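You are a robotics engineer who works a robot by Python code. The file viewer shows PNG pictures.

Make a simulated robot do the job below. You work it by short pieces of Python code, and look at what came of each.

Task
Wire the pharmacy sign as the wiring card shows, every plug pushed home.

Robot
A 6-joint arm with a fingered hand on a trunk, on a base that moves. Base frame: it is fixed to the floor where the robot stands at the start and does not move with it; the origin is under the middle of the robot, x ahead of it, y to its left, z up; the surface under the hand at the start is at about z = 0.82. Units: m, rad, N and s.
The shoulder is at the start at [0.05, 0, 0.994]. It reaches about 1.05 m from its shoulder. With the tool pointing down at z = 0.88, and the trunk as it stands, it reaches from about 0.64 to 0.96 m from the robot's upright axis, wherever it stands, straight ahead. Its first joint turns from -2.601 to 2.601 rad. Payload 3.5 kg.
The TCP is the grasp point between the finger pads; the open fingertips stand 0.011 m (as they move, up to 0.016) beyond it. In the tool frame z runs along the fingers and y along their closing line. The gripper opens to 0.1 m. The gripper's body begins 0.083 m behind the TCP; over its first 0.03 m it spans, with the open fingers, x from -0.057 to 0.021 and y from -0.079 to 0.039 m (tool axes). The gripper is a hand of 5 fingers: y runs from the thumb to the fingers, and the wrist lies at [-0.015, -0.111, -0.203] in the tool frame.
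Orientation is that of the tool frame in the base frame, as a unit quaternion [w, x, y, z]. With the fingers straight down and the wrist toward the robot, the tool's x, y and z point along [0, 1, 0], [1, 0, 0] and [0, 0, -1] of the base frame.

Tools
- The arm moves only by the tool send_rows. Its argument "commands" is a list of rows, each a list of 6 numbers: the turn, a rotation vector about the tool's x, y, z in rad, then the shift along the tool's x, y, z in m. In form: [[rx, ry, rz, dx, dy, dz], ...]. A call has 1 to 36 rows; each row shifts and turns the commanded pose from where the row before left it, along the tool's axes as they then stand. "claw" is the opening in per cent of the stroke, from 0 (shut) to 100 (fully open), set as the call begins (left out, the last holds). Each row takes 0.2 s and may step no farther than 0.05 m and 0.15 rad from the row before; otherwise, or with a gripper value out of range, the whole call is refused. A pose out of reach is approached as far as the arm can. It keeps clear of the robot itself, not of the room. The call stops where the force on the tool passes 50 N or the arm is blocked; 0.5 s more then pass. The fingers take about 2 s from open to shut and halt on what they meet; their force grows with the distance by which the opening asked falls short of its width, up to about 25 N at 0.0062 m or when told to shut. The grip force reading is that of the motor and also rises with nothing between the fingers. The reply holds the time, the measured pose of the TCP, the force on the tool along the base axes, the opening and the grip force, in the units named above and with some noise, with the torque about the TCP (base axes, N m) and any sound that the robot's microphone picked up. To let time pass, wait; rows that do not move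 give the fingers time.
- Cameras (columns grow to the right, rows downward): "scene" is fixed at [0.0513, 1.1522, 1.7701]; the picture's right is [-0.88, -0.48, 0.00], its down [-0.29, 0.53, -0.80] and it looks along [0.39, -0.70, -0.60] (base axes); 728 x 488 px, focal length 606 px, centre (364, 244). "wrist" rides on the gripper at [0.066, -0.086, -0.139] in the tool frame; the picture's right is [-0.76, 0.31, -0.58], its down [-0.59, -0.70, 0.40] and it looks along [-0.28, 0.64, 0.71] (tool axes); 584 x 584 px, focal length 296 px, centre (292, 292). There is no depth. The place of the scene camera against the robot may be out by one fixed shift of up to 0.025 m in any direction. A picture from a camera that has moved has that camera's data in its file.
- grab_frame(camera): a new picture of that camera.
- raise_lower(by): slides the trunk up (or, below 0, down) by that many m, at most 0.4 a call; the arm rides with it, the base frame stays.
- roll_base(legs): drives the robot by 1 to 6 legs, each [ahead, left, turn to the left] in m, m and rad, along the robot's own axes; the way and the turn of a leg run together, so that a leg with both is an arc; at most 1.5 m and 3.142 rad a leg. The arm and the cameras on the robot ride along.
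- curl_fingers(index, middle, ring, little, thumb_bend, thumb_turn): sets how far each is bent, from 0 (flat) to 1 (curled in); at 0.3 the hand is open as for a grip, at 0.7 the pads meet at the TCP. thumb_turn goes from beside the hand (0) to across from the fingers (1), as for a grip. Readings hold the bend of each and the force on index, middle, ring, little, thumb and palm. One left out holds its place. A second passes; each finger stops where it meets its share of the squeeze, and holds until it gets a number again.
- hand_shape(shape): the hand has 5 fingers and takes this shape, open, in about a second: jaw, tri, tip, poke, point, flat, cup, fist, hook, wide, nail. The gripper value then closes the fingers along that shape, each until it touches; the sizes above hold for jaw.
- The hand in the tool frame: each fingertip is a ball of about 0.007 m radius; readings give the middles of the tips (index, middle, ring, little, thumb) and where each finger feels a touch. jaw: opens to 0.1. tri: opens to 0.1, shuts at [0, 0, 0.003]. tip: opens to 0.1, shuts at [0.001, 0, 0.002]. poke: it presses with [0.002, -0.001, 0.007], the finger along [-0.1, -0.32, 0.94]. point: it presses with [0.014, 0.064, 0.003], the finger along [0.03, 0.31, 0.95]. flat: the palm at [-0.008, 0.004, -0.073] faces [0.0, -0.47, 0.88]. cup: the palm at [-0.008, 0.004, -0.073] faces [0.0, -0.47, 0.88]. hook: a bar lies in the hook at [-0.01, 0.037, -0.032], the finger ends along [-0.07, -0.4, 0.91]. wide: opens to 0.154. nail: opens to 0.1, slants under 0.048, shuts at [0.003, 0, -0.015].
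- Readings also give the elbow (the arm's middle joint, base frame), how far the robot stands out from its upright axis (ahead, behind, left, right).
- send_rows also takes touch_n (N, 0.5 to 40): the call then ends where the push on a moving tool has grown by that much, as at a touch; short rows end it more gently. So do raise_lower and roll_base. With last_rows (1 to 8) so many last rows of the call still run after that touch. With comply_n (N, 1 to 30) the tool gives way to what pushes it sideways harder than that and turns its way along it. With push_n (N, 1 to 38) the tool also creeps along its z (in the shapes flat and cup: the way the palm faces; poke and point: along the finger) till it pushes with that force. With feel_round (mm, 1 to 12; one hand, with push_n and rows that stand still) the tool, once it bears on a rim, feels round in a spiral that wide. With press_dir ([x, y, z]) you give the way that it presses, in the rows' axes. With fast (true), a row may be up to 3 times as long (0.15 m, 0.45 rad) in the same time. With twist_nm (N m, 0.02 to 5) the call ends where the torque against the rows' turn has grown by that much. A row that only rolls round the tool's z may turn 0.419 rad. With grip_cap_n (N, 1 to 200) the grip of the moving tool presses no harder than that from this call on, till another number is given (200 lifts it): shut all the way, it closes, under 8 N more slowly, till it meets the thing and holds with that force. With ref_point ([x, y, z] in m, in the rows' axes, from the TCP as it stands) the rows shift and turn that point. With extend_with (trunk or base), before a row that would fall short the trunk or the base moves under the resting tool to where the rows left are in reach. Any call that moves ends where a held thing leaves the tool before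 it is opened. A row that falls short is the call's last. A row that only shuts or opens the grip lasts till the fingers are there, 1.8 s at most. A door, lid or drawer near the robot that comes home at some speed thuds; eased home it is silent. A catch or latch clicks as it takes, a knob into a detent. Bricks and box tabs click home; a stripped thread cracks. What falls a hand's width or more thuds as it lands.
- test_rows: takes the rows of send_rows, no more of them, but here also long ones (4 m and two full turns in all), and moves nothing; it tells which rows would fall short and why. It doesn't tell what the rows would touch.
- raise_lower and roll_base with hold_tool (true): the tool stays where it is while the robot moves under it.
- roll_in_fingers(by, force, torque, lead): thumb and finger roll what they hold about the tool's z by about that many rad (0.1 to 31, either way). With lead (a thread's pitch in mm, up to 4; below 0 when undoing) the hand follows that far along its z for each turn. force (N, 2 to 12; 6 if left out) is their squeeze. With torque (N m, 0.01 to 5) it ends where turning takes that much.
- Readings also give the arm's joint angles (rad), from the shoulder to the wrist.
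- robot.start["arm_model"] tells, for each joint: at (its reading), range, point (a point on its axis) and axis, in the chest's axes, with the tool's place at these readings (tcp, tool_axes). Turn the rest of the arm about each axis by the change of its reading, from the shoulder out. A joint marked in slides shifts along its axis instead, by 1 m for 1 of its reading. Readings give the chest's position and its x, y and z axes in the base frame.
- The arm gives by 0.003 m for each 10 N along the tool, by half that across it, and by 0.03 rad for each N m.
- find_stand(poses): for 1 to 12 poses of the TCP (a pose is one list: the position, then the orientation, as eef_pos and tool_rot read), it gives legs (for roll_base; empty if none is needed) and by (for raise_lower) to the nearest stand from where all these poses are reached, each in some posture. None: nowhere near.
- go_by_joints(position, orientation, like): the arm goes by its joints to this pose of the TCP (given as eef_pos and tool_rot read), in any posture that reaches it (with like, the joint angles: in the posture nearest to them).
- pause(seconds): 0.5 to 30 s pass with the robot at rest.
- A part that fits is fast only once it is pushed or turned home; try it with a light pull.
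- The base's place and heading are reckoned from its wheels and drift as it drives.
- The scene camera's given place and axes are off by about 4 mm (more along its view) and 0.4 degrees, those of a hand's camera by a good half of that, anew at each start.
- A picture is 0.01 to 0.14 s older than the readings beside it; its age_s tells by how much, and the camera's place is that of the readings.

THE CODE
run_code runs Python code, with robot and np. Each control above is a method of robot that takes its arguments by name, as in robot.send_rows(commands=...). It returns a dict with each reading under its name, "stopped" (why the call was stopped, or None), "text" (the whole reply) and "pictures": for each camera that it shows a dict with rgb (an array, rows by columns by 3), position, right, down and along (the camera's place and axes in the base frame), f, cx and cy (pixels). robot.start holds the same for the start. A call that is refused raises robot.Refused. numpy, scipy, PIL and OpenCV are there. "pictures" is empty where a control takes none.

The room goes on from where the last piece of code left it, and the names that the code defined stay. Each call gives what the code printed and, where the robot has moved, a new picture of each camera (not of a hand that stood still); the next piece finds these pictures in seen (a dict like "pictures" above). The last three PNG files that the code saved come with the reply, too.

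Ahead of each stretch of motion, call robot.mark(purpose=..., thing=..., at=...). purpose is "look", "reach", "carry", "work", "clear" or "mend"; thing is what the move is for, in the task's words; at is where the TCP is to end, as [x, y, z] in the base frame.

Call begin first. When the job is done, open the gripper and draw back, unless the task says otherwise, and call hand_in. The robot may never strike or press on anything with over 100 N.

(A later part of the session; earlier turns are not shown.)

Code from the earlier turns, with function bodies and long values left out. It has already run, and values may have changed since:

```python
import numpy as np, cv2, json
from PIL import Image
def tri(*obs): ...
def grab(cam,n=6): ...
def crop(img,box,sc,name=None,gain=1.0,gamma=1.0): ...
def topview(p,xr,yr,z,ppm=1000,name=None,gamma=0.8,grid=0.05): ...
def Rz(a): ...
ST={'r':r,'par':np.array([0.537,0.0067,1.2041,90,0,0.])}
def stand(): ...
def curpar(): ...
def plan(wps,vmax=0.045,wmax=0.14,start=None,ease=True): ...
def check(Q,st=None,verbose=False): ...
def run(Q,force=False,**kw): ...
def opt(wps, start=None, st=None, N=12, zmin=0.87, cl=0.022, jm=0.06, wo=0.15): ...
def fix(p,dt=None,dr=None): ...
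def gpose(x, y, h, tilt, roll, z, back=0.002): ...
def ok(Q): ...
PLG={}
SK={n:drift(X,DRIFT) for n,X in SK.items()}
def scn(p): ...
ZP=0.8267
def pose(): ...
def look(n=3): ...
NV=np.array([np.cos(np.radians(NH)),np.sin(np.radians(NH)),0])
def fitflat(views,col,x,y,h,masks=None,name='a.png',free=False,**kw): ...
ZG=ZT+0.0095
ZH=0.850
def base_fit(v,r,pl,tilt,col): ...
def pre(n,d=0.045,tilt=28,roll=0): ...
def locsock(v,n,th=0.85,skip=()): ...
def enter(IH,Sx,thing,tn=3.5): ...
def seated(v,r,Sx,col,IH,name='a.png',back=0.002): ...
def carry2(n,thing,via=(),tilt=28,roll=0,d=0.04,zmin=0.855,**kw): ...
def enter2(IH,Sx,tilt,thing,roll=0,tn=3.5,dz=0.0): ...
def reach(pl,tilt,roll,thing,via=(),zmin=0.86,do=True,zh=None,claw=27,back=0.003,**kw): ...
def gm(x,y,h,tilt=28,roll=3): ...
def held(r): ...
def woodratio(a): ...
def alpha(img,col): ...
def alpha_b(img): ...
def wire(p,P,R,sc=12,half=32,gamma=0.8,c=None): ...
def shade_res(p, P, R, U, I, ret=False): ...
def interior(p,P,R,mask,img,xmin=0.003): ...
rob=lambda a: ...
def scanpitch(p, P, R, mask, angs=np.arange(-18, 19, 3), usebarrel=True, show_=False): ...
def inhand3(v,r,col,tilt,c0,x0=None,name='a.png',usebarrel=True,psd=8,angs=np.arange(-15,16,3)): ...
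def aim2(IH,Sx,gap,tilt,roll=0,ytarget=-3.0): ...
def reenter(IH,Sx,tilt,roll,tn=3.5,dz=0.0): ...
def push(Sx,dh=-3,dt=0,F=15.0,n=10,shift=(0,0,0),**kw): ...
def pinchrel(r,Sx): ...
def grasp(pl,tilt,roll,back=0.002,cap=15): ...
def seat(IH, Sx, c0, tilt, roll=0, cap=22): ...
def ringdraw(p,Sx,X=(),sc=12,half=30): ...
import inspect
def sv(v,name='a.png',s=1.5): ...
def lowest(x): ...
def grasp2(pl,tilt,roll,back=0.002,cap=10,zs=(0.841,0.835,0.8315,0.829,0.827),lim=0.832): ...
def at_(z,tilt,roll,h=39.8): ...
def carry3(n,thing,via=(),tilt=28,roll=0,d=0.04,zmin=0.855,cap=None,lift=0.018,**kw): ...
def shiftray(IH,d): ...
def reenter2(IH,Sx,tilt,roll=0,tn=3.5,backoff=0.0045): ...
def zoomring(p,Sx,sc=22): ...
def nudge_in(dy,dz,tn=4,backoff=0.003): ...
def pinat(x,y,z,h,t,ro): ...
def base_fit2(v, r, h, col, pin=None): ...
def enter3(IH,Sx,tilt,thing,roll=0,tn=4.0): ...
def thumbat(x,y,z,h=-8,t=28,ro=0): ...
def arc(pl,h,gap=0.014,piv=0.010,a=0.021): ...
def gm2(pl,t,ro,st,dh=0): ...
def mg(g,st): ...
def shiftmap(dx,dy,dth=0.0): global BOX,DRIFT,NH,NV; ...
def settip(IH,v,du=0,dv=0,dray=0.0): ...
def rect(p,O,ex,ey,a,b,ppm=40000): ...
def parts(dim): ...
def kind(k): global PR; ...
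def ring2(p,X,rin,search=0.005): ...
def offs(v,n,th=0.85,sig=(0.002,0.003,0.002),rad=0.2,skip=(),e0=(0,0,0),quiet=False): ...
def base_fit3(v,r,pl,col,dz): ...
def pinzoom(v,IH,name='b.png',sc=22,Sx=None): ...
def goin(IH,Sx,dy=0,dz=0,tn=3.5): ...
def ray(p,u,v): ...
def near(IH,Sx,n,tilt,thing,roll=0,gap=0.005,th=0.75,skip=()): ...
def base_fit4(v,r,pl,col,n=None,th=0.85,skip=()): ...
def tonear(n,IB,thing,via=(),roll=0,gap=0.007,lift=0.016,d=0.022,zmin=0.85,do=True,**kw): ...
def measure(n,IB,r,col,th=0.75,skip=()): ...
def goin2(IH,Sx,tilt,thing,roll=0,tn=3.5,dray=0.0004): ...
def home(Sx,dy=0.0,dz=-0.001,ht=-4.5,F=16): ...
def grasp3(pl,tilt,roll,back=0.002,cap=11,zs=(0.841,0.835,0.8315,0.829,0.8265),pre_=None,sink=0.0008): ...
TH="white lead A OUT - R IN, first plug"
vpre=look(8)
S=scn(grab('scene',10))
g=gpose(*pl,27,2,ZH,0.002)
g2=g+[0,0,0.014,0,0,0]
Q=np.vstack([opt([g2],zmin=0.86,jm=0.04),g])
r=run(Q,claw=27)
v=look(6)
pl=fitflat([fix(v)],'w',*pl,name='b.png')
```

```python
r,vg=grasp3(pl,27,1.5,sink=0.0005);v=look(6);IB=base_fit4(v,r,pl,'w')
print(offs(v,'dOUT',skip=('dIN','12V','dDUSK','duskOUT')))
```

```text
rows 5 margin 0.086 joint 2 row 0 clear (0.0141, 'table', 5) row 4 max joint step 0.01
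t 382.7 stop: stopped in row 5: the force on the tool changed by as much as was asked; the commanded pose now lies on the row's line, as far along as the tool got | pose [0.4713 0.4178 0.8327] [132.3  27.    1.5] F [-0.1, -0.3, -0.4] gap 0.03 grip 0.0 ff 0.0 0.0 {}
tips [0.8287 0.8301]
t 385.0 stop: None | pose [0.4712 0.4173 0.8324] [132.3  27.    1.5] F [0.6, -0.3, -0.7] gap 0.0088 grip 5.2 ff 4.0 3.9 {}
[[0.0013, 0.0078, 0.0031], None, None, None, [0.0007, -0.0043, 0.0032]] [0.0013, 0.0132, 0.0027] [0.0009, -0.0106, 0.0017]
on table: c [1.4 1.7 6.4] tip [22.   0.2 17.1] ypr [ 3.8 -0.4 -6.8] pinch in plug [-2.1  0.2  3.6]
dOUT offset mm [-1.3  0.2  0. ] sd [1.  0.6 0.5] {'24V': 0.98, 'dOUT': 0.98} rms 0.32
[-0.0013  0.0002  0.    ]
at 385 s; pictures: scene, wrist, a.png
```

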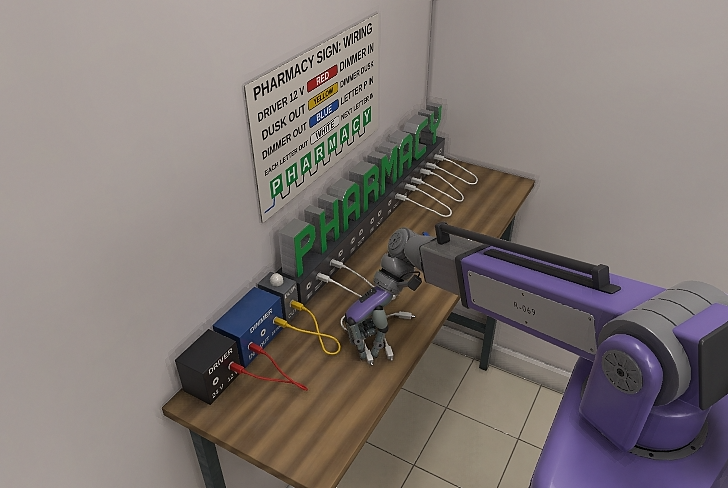

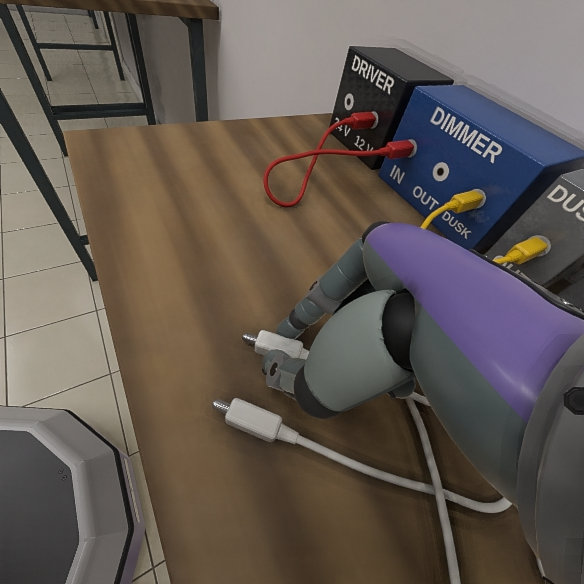

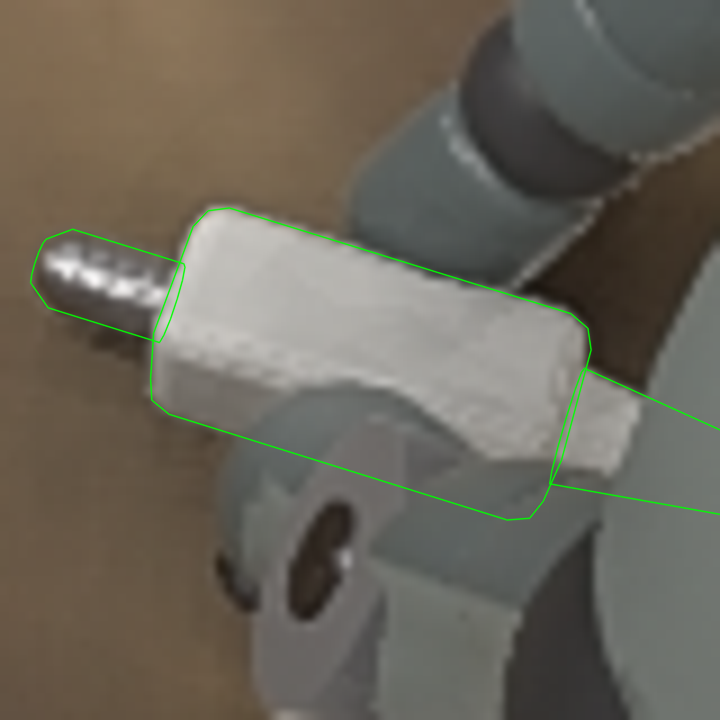

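```python
p=curpar();a=p+[0.002,-0.002,0.02,0,0,0]
Q=np.vstack([p+[0,0,0.002,0,0,0],a,opt([[0.505,0.385,0.92,122,26,1],[0.54,0.365,0.99,105,26,0]],start=a,zmin=0.85,jm=0.05)]);check(Q);ok(Q)
robot.mark(purpose="carry",thing=TH,at=[float(k) for k in pre('Rin',0.007)[:3]])
r=run(Q,grip_cap_n=12);print(r.get('touch'),r['fingertips'][0],r['fingertips'][4])
S=scn(grab('scene',6));crop(S['rgb'],(290,180,450,380),5,name='a.png');
```

```text
rows 8 margin 0.074 joint 2 row 1 clear (0.019, 'table', 5) row 0 max joint step 0.11
rows 8 margin 0.074 joint 2 row 1 clear (0.019, 'table', 5) row 0 max joint step 0.11
t 387.2 stop: None | pose [0.5394 0.368  0.9916] [104.9  26.2   0. ] F [0.7, -0.2, -0.1] gap 0.0079 grip 5.6 ff 4.2 4.1 {}
[[0.0009, 0.0078, 0.0022], None, None, None, [0.0009, -0.0044, 0.0028]] [0.0013, 0.0132, 0.0027] [0.0003, -0.0101, 0.003]
at 388 s; pictures: scene, wrist, a.png
```

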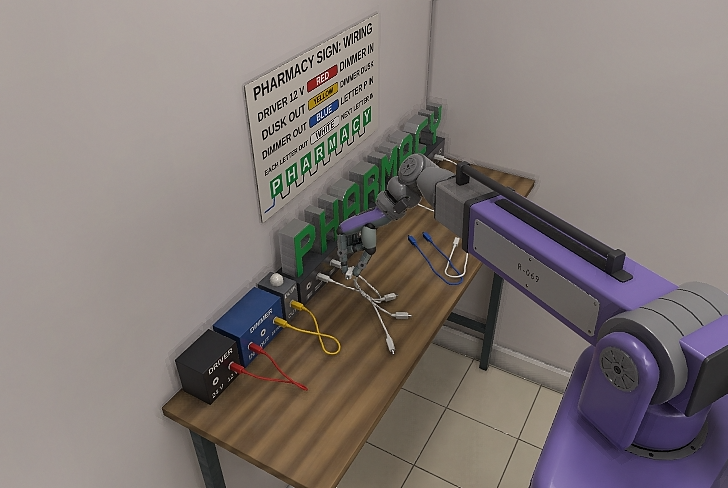

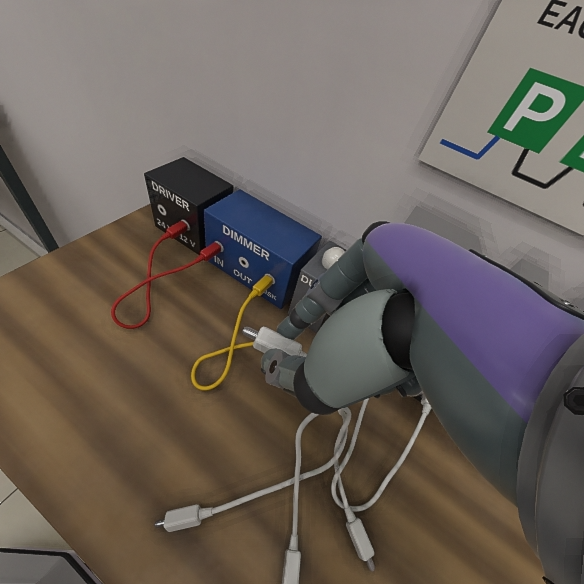

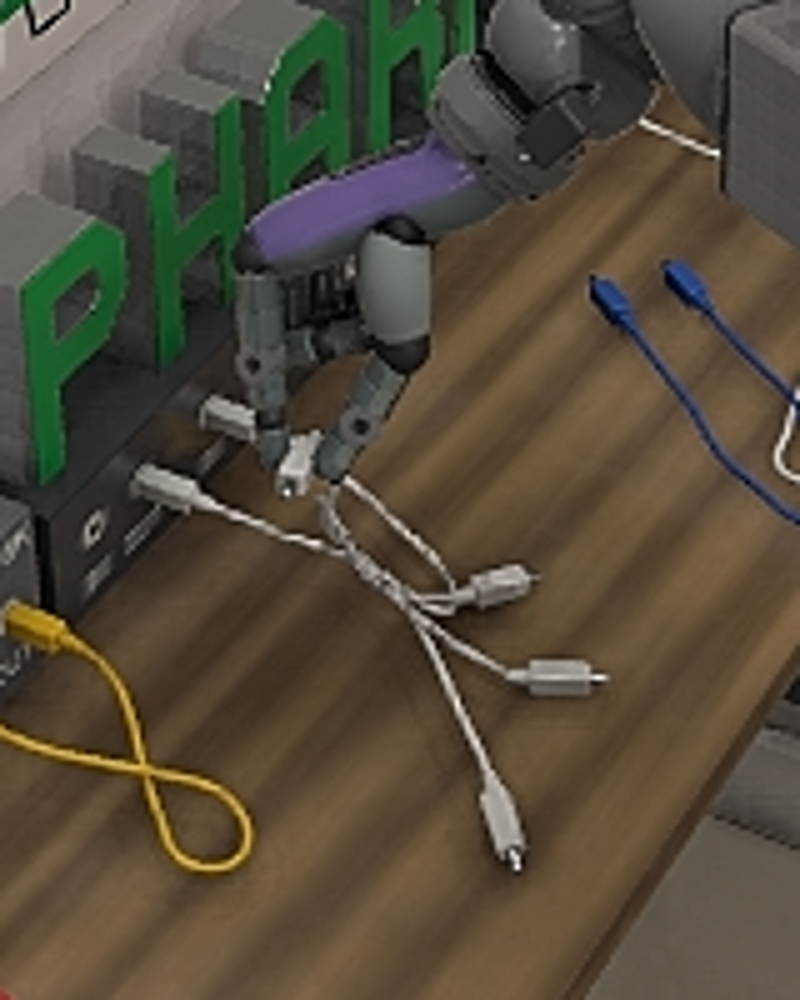

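```python
Q=opt([[0.56,0.35,1.06,85,26,0],[0.57,0.345,1.13,65,27,0]],zmin=0.95,jm=0.05);Q=plan([Q[len(Q)//2],Q[-1]],vmax=0.025);check(Q);ok(Q)
r=run(Q);print(r.get('touch'),r['fingertips'][0],r['fingertips'][4])
S=scn(grab('scene',6));crop(S['rgb'],(290,150,450,370),5,name='a.png');v=look(4);sv(v,'b.png')
```

```text
rows 7 margin 0.124 joint 3 row 6 clear (0.1017, 'letters', 5) row 0 max joint step 0.16
rows 7 margin 0.124 joint 3 row 6 clear (0.1017, 'letters', 5) row 0 max joint step 0.16
t 389.7 stop: None | pose [0.5694 0.3431 1.13  ] [65.1 27.  -0.5] F [0.2, 0.6, 0.0] gap 0.0058 grip 5.4 ff 7.3 7.3 {}
[[0.001, 0.007, 0.0029], None, None, None, [0.0009, -0.0055, 0.0032]] [0.0019, 0.0113, 0.0034] [0.0012, -0.0107, 0.0023]
at 393 s; pictures: scene, wrist, a.png, b.png
```

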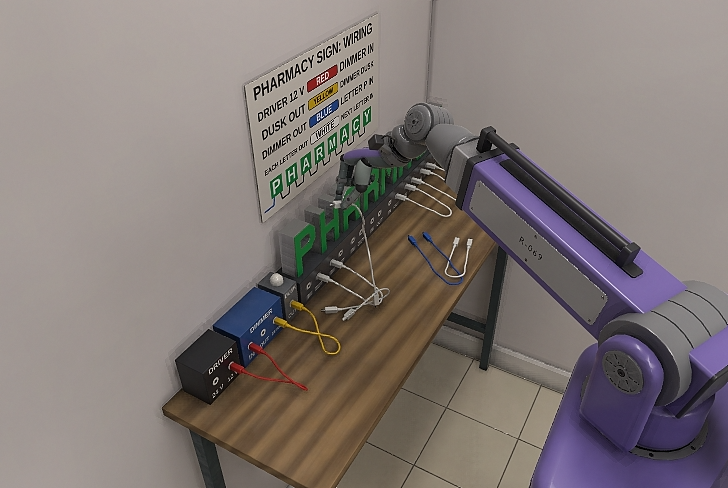

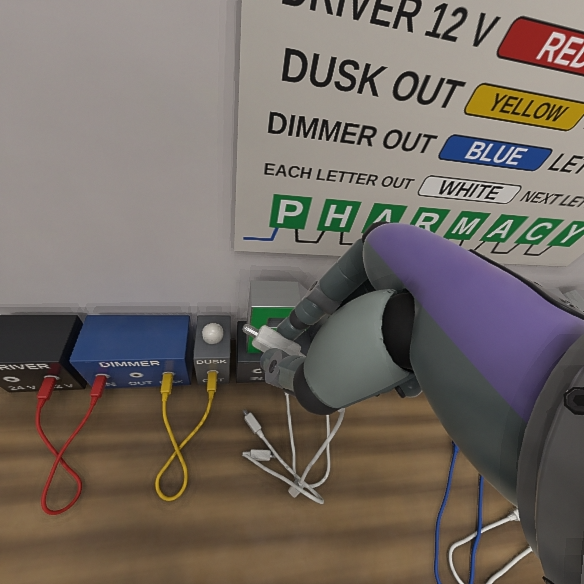

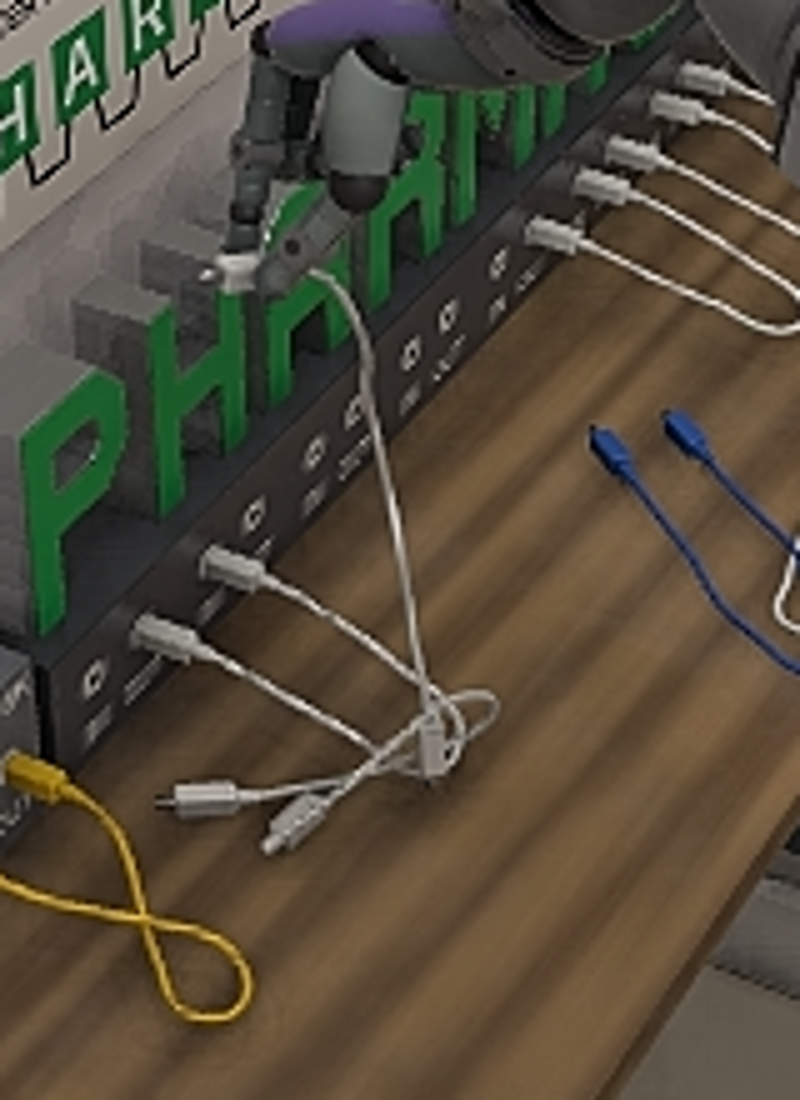

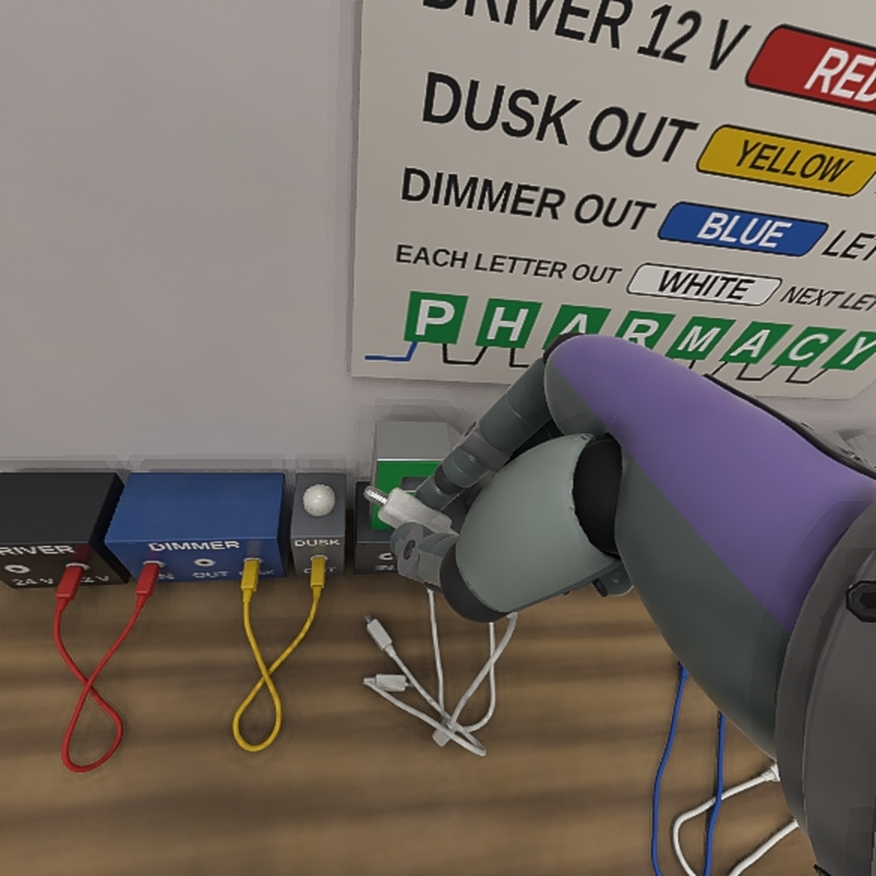

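```python
v=look(12);S=scn(grab('scene',14))
crop(v['rgb'],(232,398,352,518),8,name='a.png',gamma=0.9);crop(S['rgb'],(315,270,405,330),12,name='b.png',gamma=0.9);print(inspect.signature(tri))
```

```text
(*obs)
at 393 s; pictures: a.png, b.png
```

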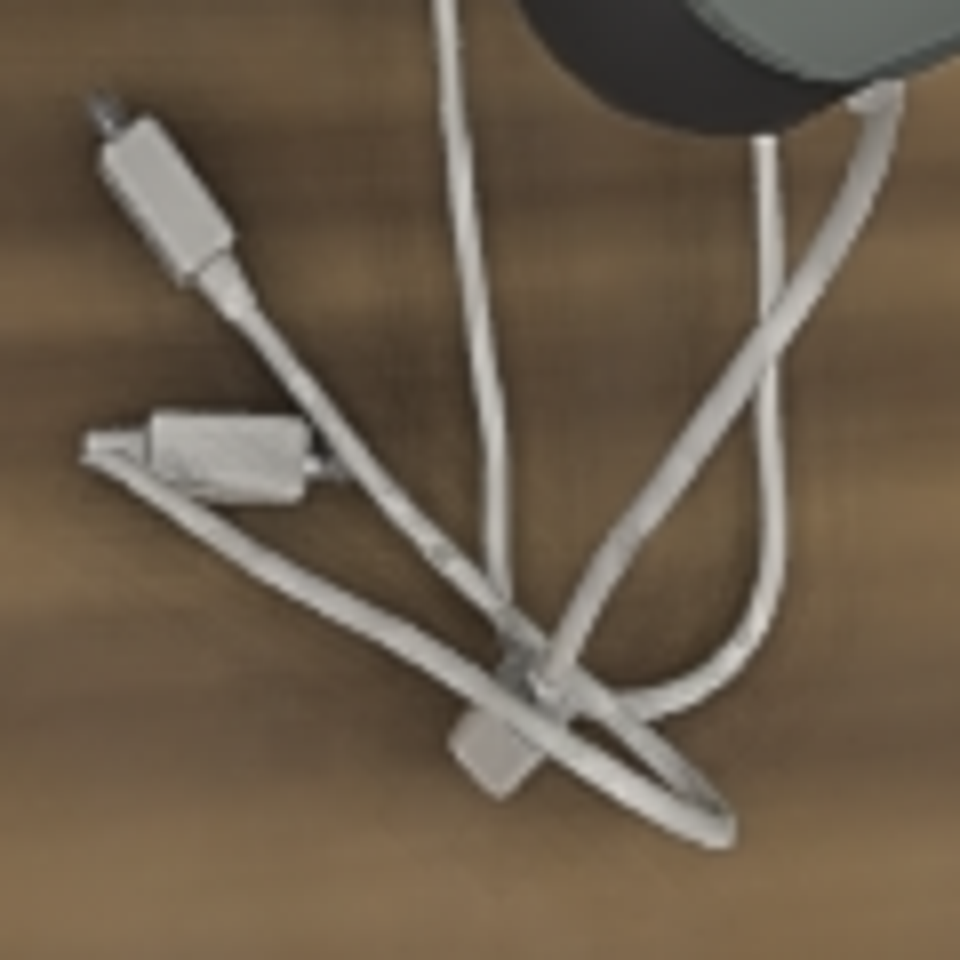

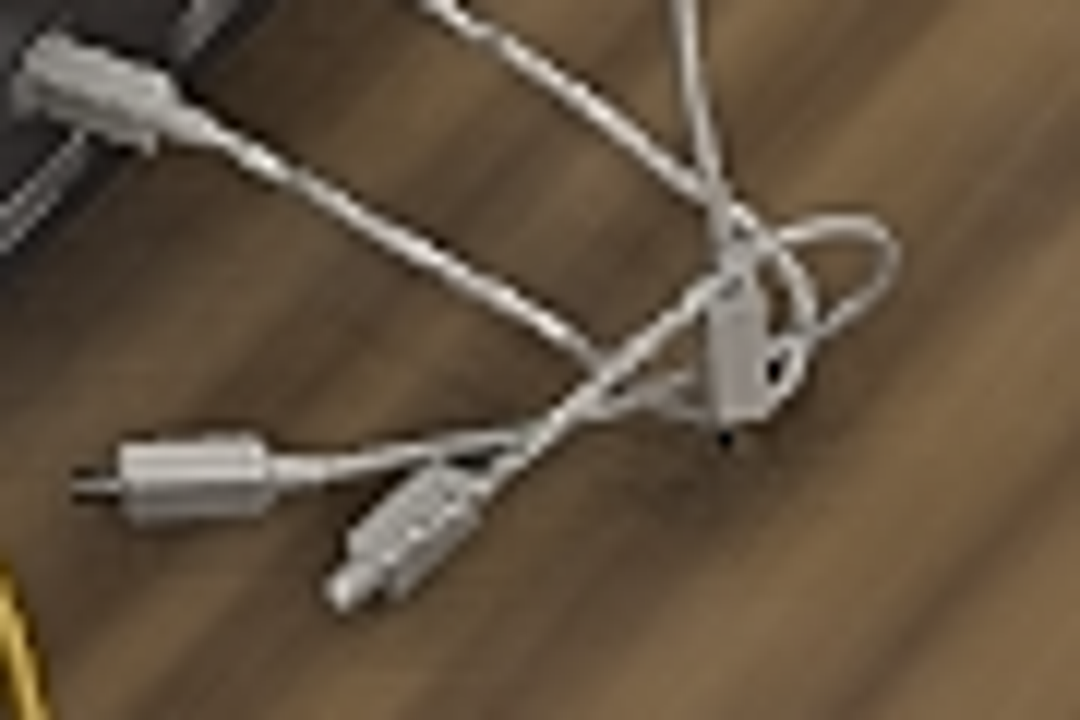

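```python
Q=plan([[0.585,0.325,1.165,50,27,0],[0.608,0.235,1.165,15,27,0]],vmax=0.022);check(Q);ok(Q)
r=run(Q);print(r.get('touch'),r['fingertips'][0],r['fingertips'][4])
S=scn(grab('scene',6));crop(S['rgb'],(290,130,450,350),5,name='a.png');v=look(4);sv(v,'b.png')
```

```text
rows 8 margin 0.130 joint 3 row 0 clear (0.129, 'back', 2) row 5 max joint step 0.17
rows 8 margin 0.130 joint 3 row 0 clear (0.129, 'back', 2) row 5 max joint step 0.17
t 395.0 stop: None | pose [0.6096 0.2336 1.164 ] [14.9 27.1  0.1] F [0.5, -0.8, 0.1] gap 0.0098 grip 4.8 ff 5.0 5.1 {}
[[0.0014, 0.0084, 0.0035], None, None, None, [0.0011, -0.0043, 0.0031]] [0.001, 0.0133, 0.0028] [0.0012, -0.01, 0.0033]
at 398 s; pictures: scene, wrist, a.png, b.png
```

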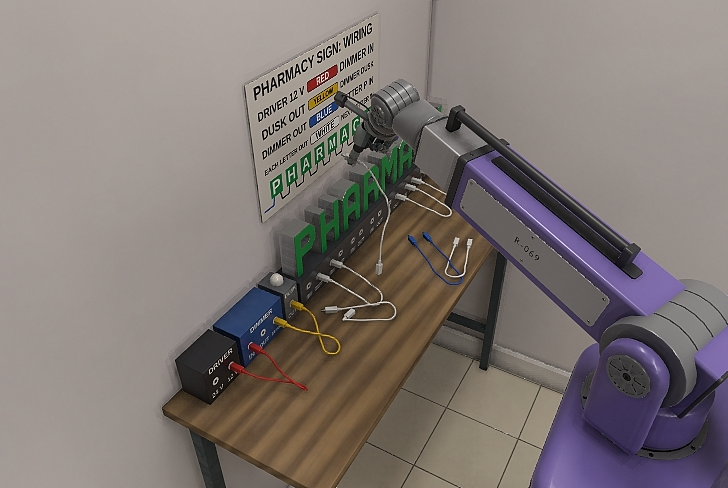

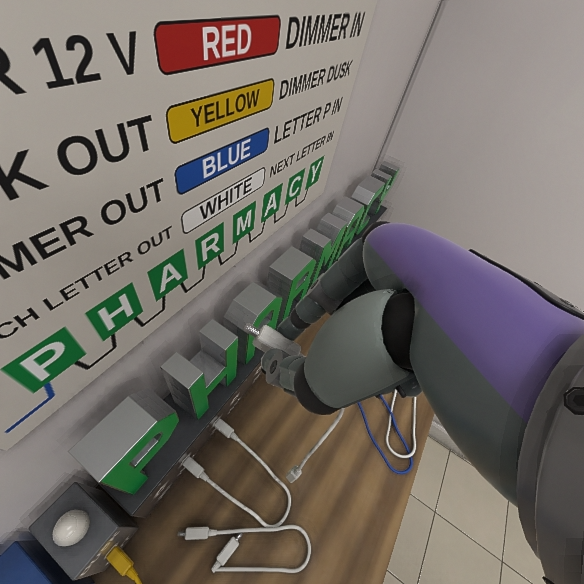

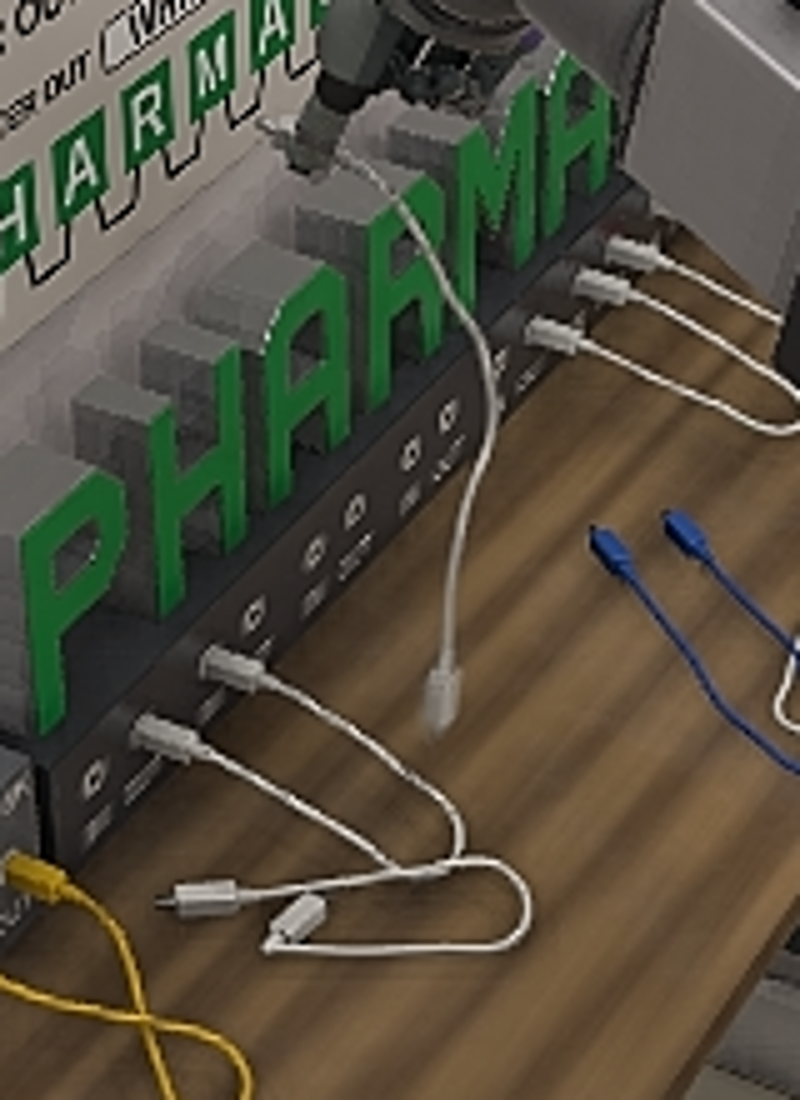

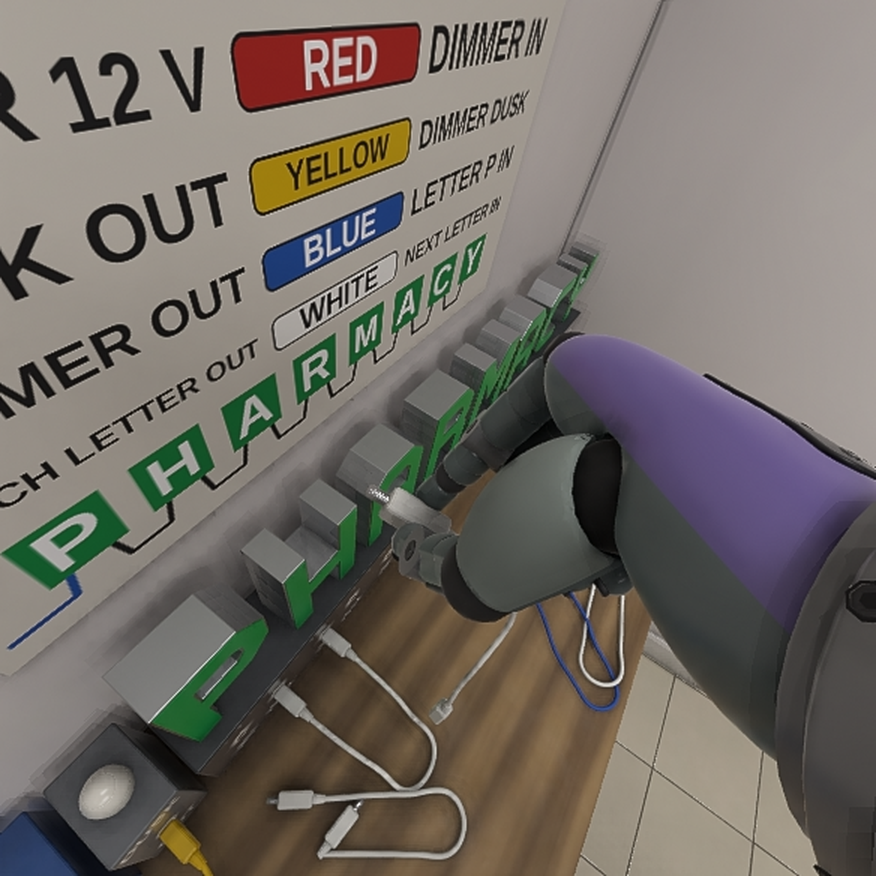

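```python
v=look(6);S=scn(grab('scene',6))
Image.fromarray(np.hstack([np.array(crop(v['rgb'],(270,445,320,495),12)),np.array(crop(S['rgb'],(355,243,405,293),12))])).save('a.png')
```

```text
at 398 s; pictures: a.png
```

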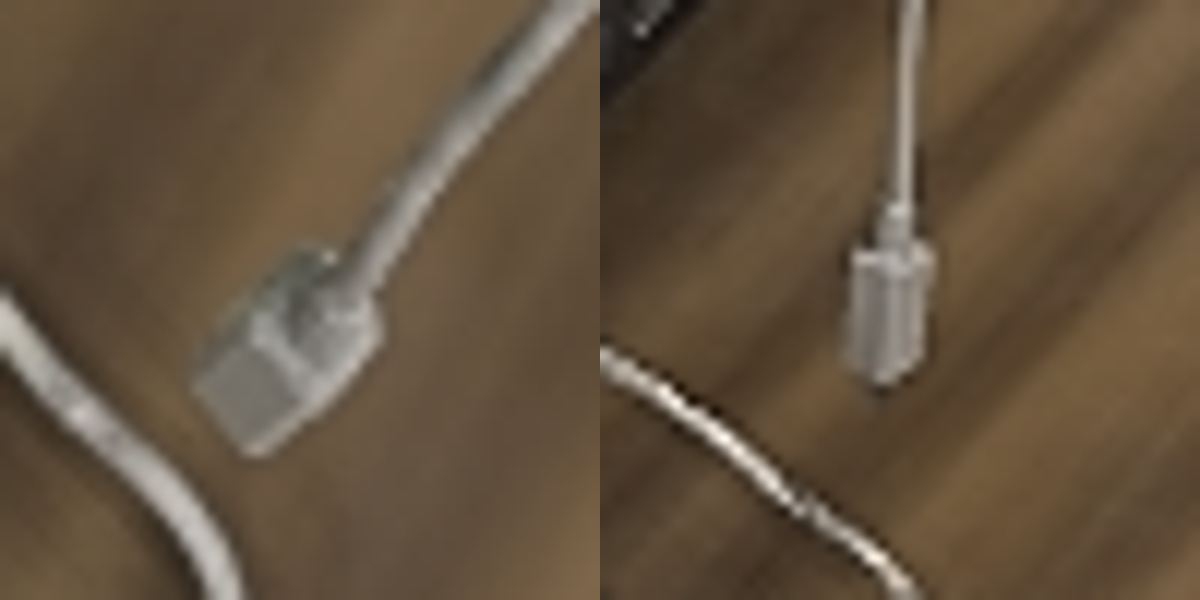

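```python
X,err=tri((fix(v),293.8,475),(S,379,269));p=curpar();off=X-p[:3];print(X,err,off,Rz(-np.radians(p[3]))@off)
```

```text
[0.5494 0.2297 0.8906] [0.0, 0.0] [-0.059  -0.0049 -0.2728] [-0.0583  0.0105 -0.2728]
at 398 s; pictures: none, as the robot has not moved
```

```python
TH="white lead H OUT - A IN, first plug"
J=dict(IB);J['x']=IB['x'].copy();J['x'][3:5]=[1.0,1.0]
g=aim2(J,SK['Hout'],0.016,27,0)
Qa=plan([[0.63,0.12,1.15,4,27,0],[0.638,0.066,1.126,0,27,0]],vmax=0.03)
Qb=plan([[0.632,0.074,1.108,0,27,0],[0.593,0.13,1.037,0,27,0],[0.566,0.172,0.96,0,27,0],[0.582,0.193,0.897,-2,27,0],g-[0.018,0,-0.004,0,0,0],g],start=Qa[-1],vmax=0.03)
Q=np.vstack([Qa,Qa[-1],Qb]);check(Q);ok(Q)
robot.mark(purpose="carry",thing=TH,at=[float(k) for k in g[:3]])
r=run(Q);print(r.get('touch'),r['fingertips'][0],r['fingertips'][4])
v=look(10);S2=SK['Hout']+offs(v,'Hout',th=0.8,skip=('Hin','Pout'),rad=0.17);IH=inhand3(v,r,'w',27,IB['x'][:3]);pinzoom(v,IH);Pt,Rt=pose();print(np.round((Pt+Rt@IH['tip']-S2)*1000,1))
```

```text
rows 22 margin 0.300 joint 3 row 16 clear (0.0322, 'letters', 12) row 21 max joint step 0.09
rows 22 margin 0.300 joint 3 row 16 clear (0.0322, 'letters', 12) row 21 max joint step 0.09
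t 402.9 stop: None | pose [0.6265 0.1969 0.868 ] [-4.5 25.8 -0.3] F [0.5, -0.1, -0.5] gap 0.0155 grip 5.0 ff 5.2 5.0 {}
[[0.001, 0.0085, 0.0032], None, None, None, [0.001, -0.0033, 0.0032]] [0.002, 0.0133, 0.003] [0.001, -0.0098, 0.003]
Hout offset mm [ 0.3 -0.2  0.2] sd [0.2 0.4 0.6] {'Hout': 0.93, 'Ain': 0.91, 'Aout': 0.86} rms 0.41
in hand c [1.8 2.6 6.4] ypr [-6.   3.8 -1.7] contacts [[-1.4, -6.1, 2.4], [-2.6, 5.6, 2.9]] tip [23.1  5.1 15.5]
scan {-15: np.float64(20.6), -12: np.float64(16.8), -9: np.float64(13.8), -6: np.float64(11.8), -3: np.float64(10.5), 0: np.float64(8.0), 3: np.float64(4.0), 6: np.float64(1.0), 9: np.float64(0.0), 12: np.float64(1.6), 15: np.float64(7.6)}
  final c [1.8 2.7 6.4] ypr [-2.9 10.1 -2.1] pitch sd 3.1 tip [24.1  3.8 13.2]
[-19.4  -1.7   2.2]
at 403 s; pictures: scene, wrist, a.png, b.png
```

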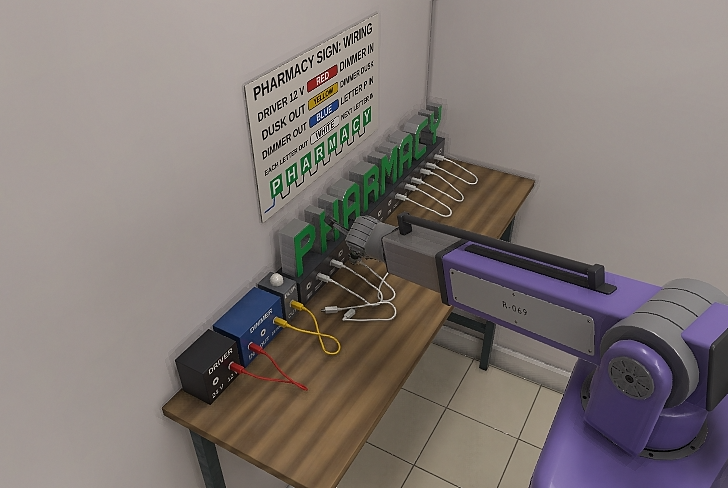

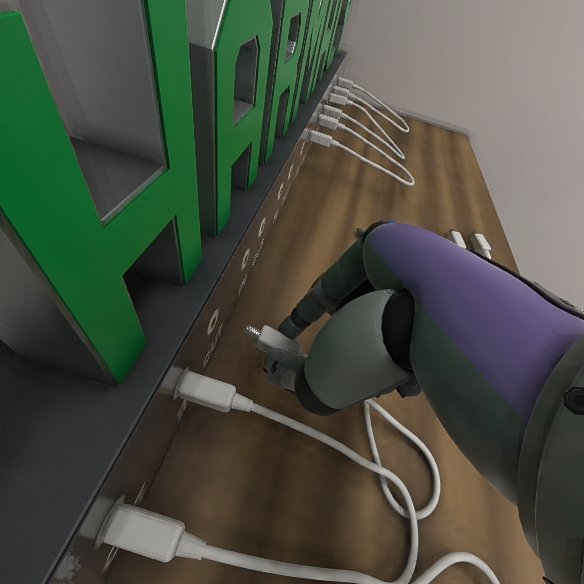

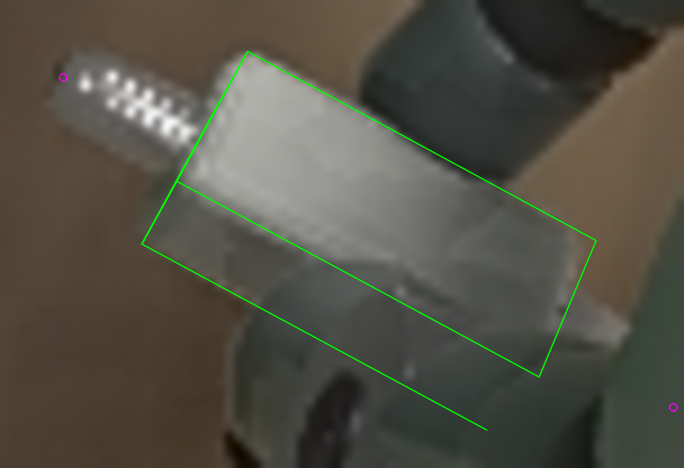

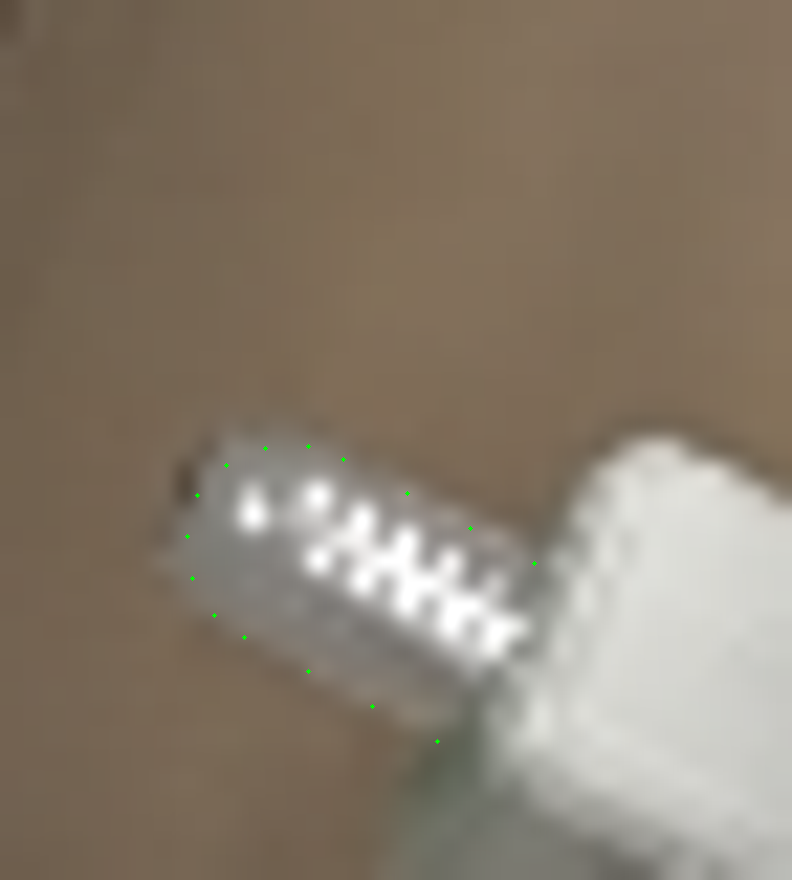

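```python
IH=settip(IH,v,-0.2,-0.2,-0.0016);IH['x']=IH['x'].copy();IH['x'][3:5]=[-0.5,2.0]
S2,v,r=near(IH,S2,'Hout',27,"white lead's plug into H OUT",gap=0.004,th=0.6,skip=('Hin','Pout'))
```

```text
tip [24.6  3.1 11.8]
rows 3 margin 0.628 joint 1 row 0 clear (0.0188, 'letters', 12) row 2 max joint step 0.01
t 403.8 stop: None | pose [0.6438 0.1974 0.8647] [-3.3 25.3  0.3] F [1.1, 0.1, 0.0] gap 0.0155 grip 5.3 ff 5.2 5.0 {}
Hout offset mm [-0.  -1.1  0.4] sd [0.1 0.4 0.6] {'Hout': 0.82, 'Ain': 0.78, 'Aout': 0.76} rms 0.51
tip-socket mm [-3.7  0.7 -0.1]
at 404 s; pictures: scene, wrist, b.png
```

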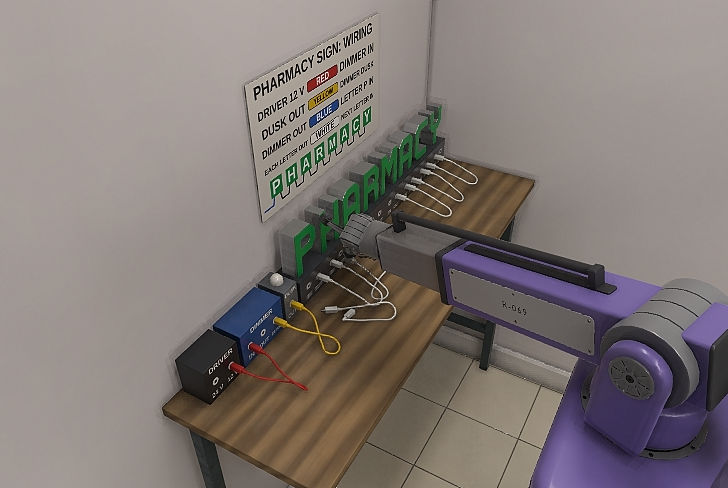

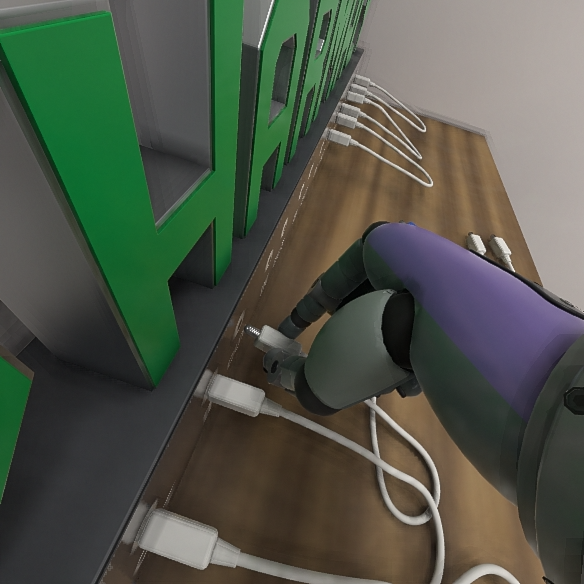

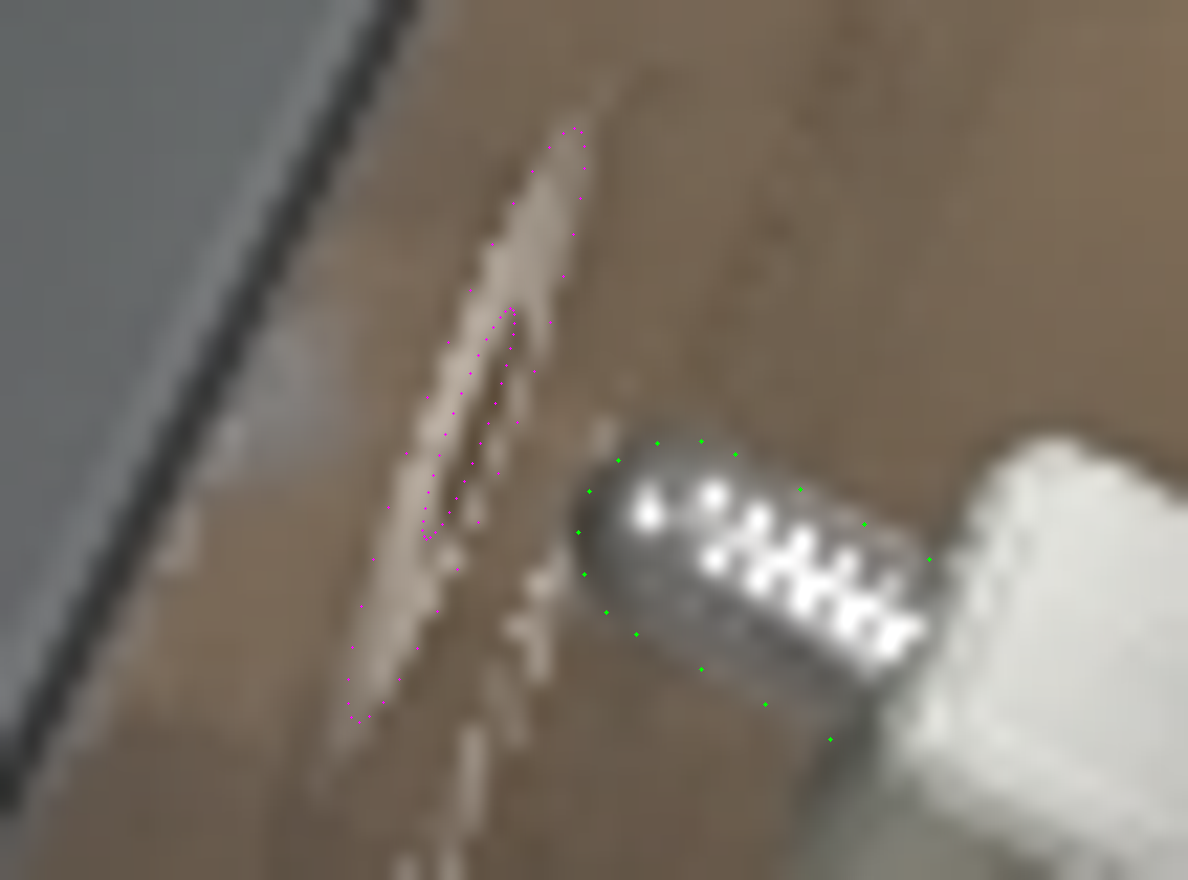

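```python
import inspect
Sx=S2
robot.mark(purpose="work",thing="white plug into H OUT",at=[float(k) for k in curpar()[:3]+NV*0.016])
r,v=goin(IH,Sx,dy=-0.0007,dz=0)
```

```text
rows 4 margin 0.634 joint 1 row 0 clear (0.0071, 'letters', 12) row 3 max joint step 0.00
t 405.3 stop: stopped in row 4: the force on the tool changed by as much as was asked; the commanded pose now lies on the row's line, as far along as the tool got | pose [0.6495 0.1971 0.8649] [-3.2 25.4  0.4] F [-0.3, -0.1, -0.7] gap 0.005 grip 8.2 ff 8.0 8.2 {}
tip-socket mm [ 2.4 -0.4  2.7] None
pinch-socket mm [-22.3   2.1   0.3]
at 405 s; pictures: scene, wrist
```

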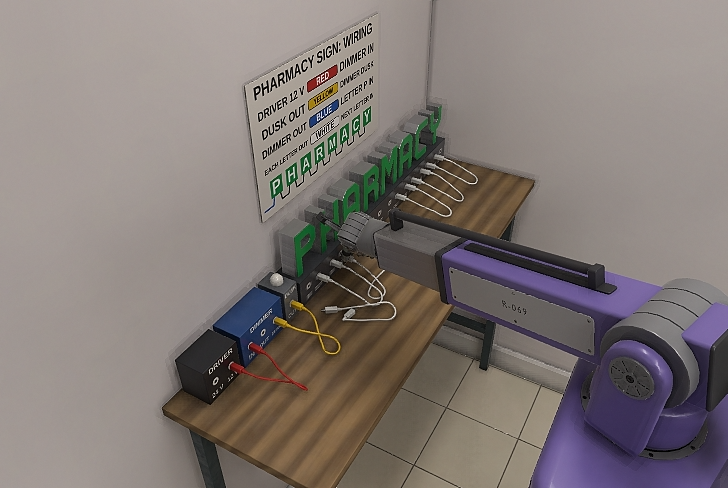

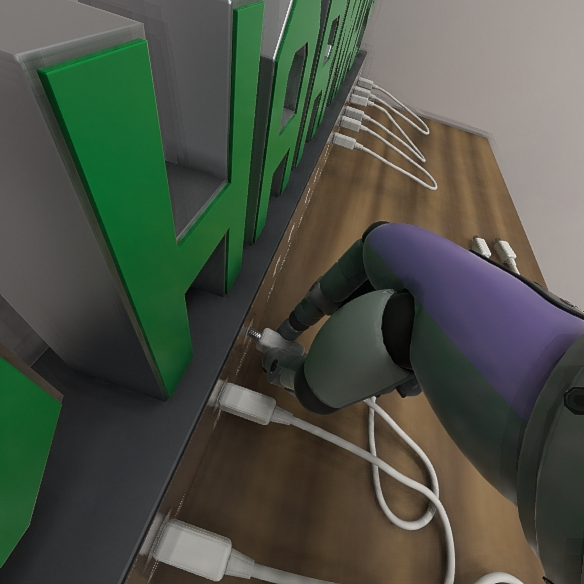

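```python
Pt,Rt=pose();print(Pt,Rt@IH['tip'],Sx,curpar());print(r['text'])
crop(v['rgb'],(205,285,335,405),7,name='a.png',gamma=0.8)
```

```text
[0.6486 0.1959 0.8674] [ 0.0271 -0.0047 -0.0002] [0.6733 0.1917 0.8645] [ 0.6486  0.1959  0.8674 -3.3025 25.2547  0.4438]
clock: 405.3
eef_pos: [0.6495, 0.1971, 0.8649]
tool_rot: [0.003, 0.975, -0.028, 0.22]
ft_force: [-0.3, -0.1, -0.7]
torque: [-0.01, -0.01, 0.0]
finger_gap: 0.005
grasp_force: 8.2
shape: tip
bend: [0.67, 1.0, 1.0, 1.0, 0.69, 1.0]
finger forces: [8.0, 0.0, 0.0, 0.1, 8.2, 0.0]
fingertips: [[0.0004, 0.0105, 0.0031], [-0.0075, -0.0149, -0.0488], [-0.0222, -0.0193, -0.0554], [-0.0314, -0.0165, -0.0618], [0.001, -0.0098, 0.003]]
touch: [[0.0015, 0.0079, 0.0037], -, -, -, [0.0008, -0.0039, 0.0032]]
joint angles: [0.349, 1.302, 0.0, 0.152, -0.691, -0.826, 1.778]
elbow: [0.4653, 0.3463, 1.0695]
joints allow a turn about the tool's z of: [1.92, -0.698]
trunk travel left (down, up): [-0.707, 0.003]
robot x, y, heading: [-0.0669, 0.5245, -0.004]
stands out: [0.736, 0.337, 0.31, 0.364]
chest position: [-0.0662, 0.5248, 1.2119]
chest axes: [[1.0, -0.0074, -0.0008], [0.0074, 1.0, -0.0001], [0.0008, 0.0001, 1.0]]
stopped in row 4: the force on the tool changed by as much as was asked; the commanded pose now lies on the row's line, as far along as the tool got
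at 405 s; pictures: a.png
```

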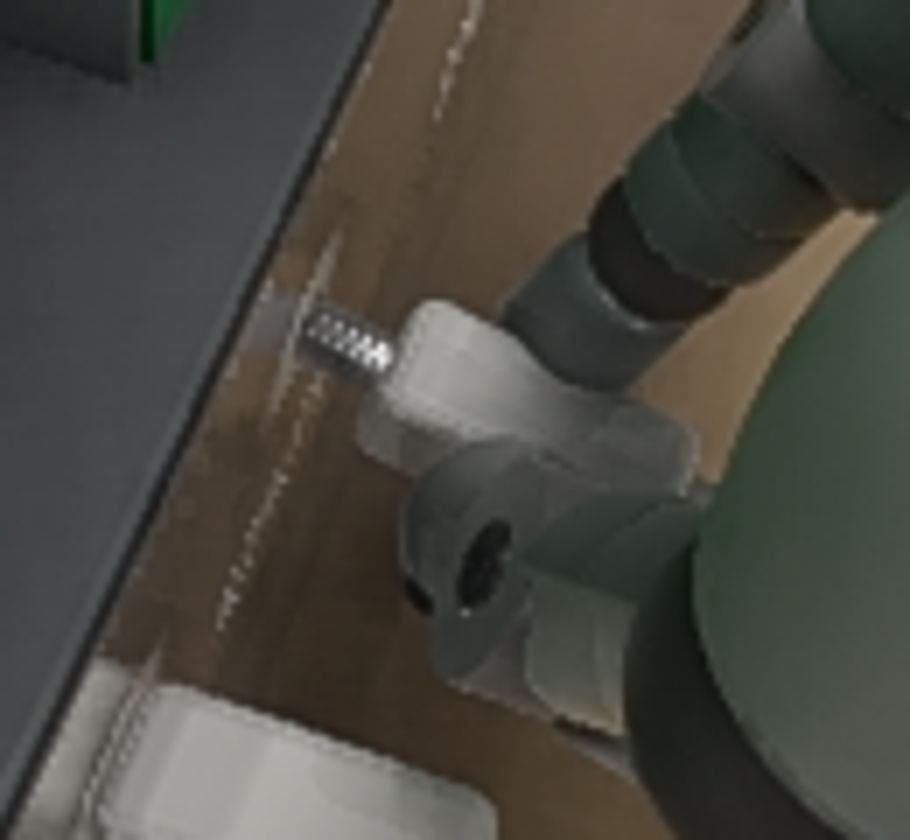

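```python
v=look(8);print(pose()[0],curpar(),ST['par'])
g=robot.grab_frame(camera='wrist');print(g['text'])
```

```text
[0.6486 0.1959 0.8674] [ 0.6486  0.1959  0.8674 -3.3025 25.2547  0.4438] [ 0.6547  0.1963  0.8646 -3.246  25.2046  0.4539]
taken
at 405 s; pictures: none, as the robot has not moved
```

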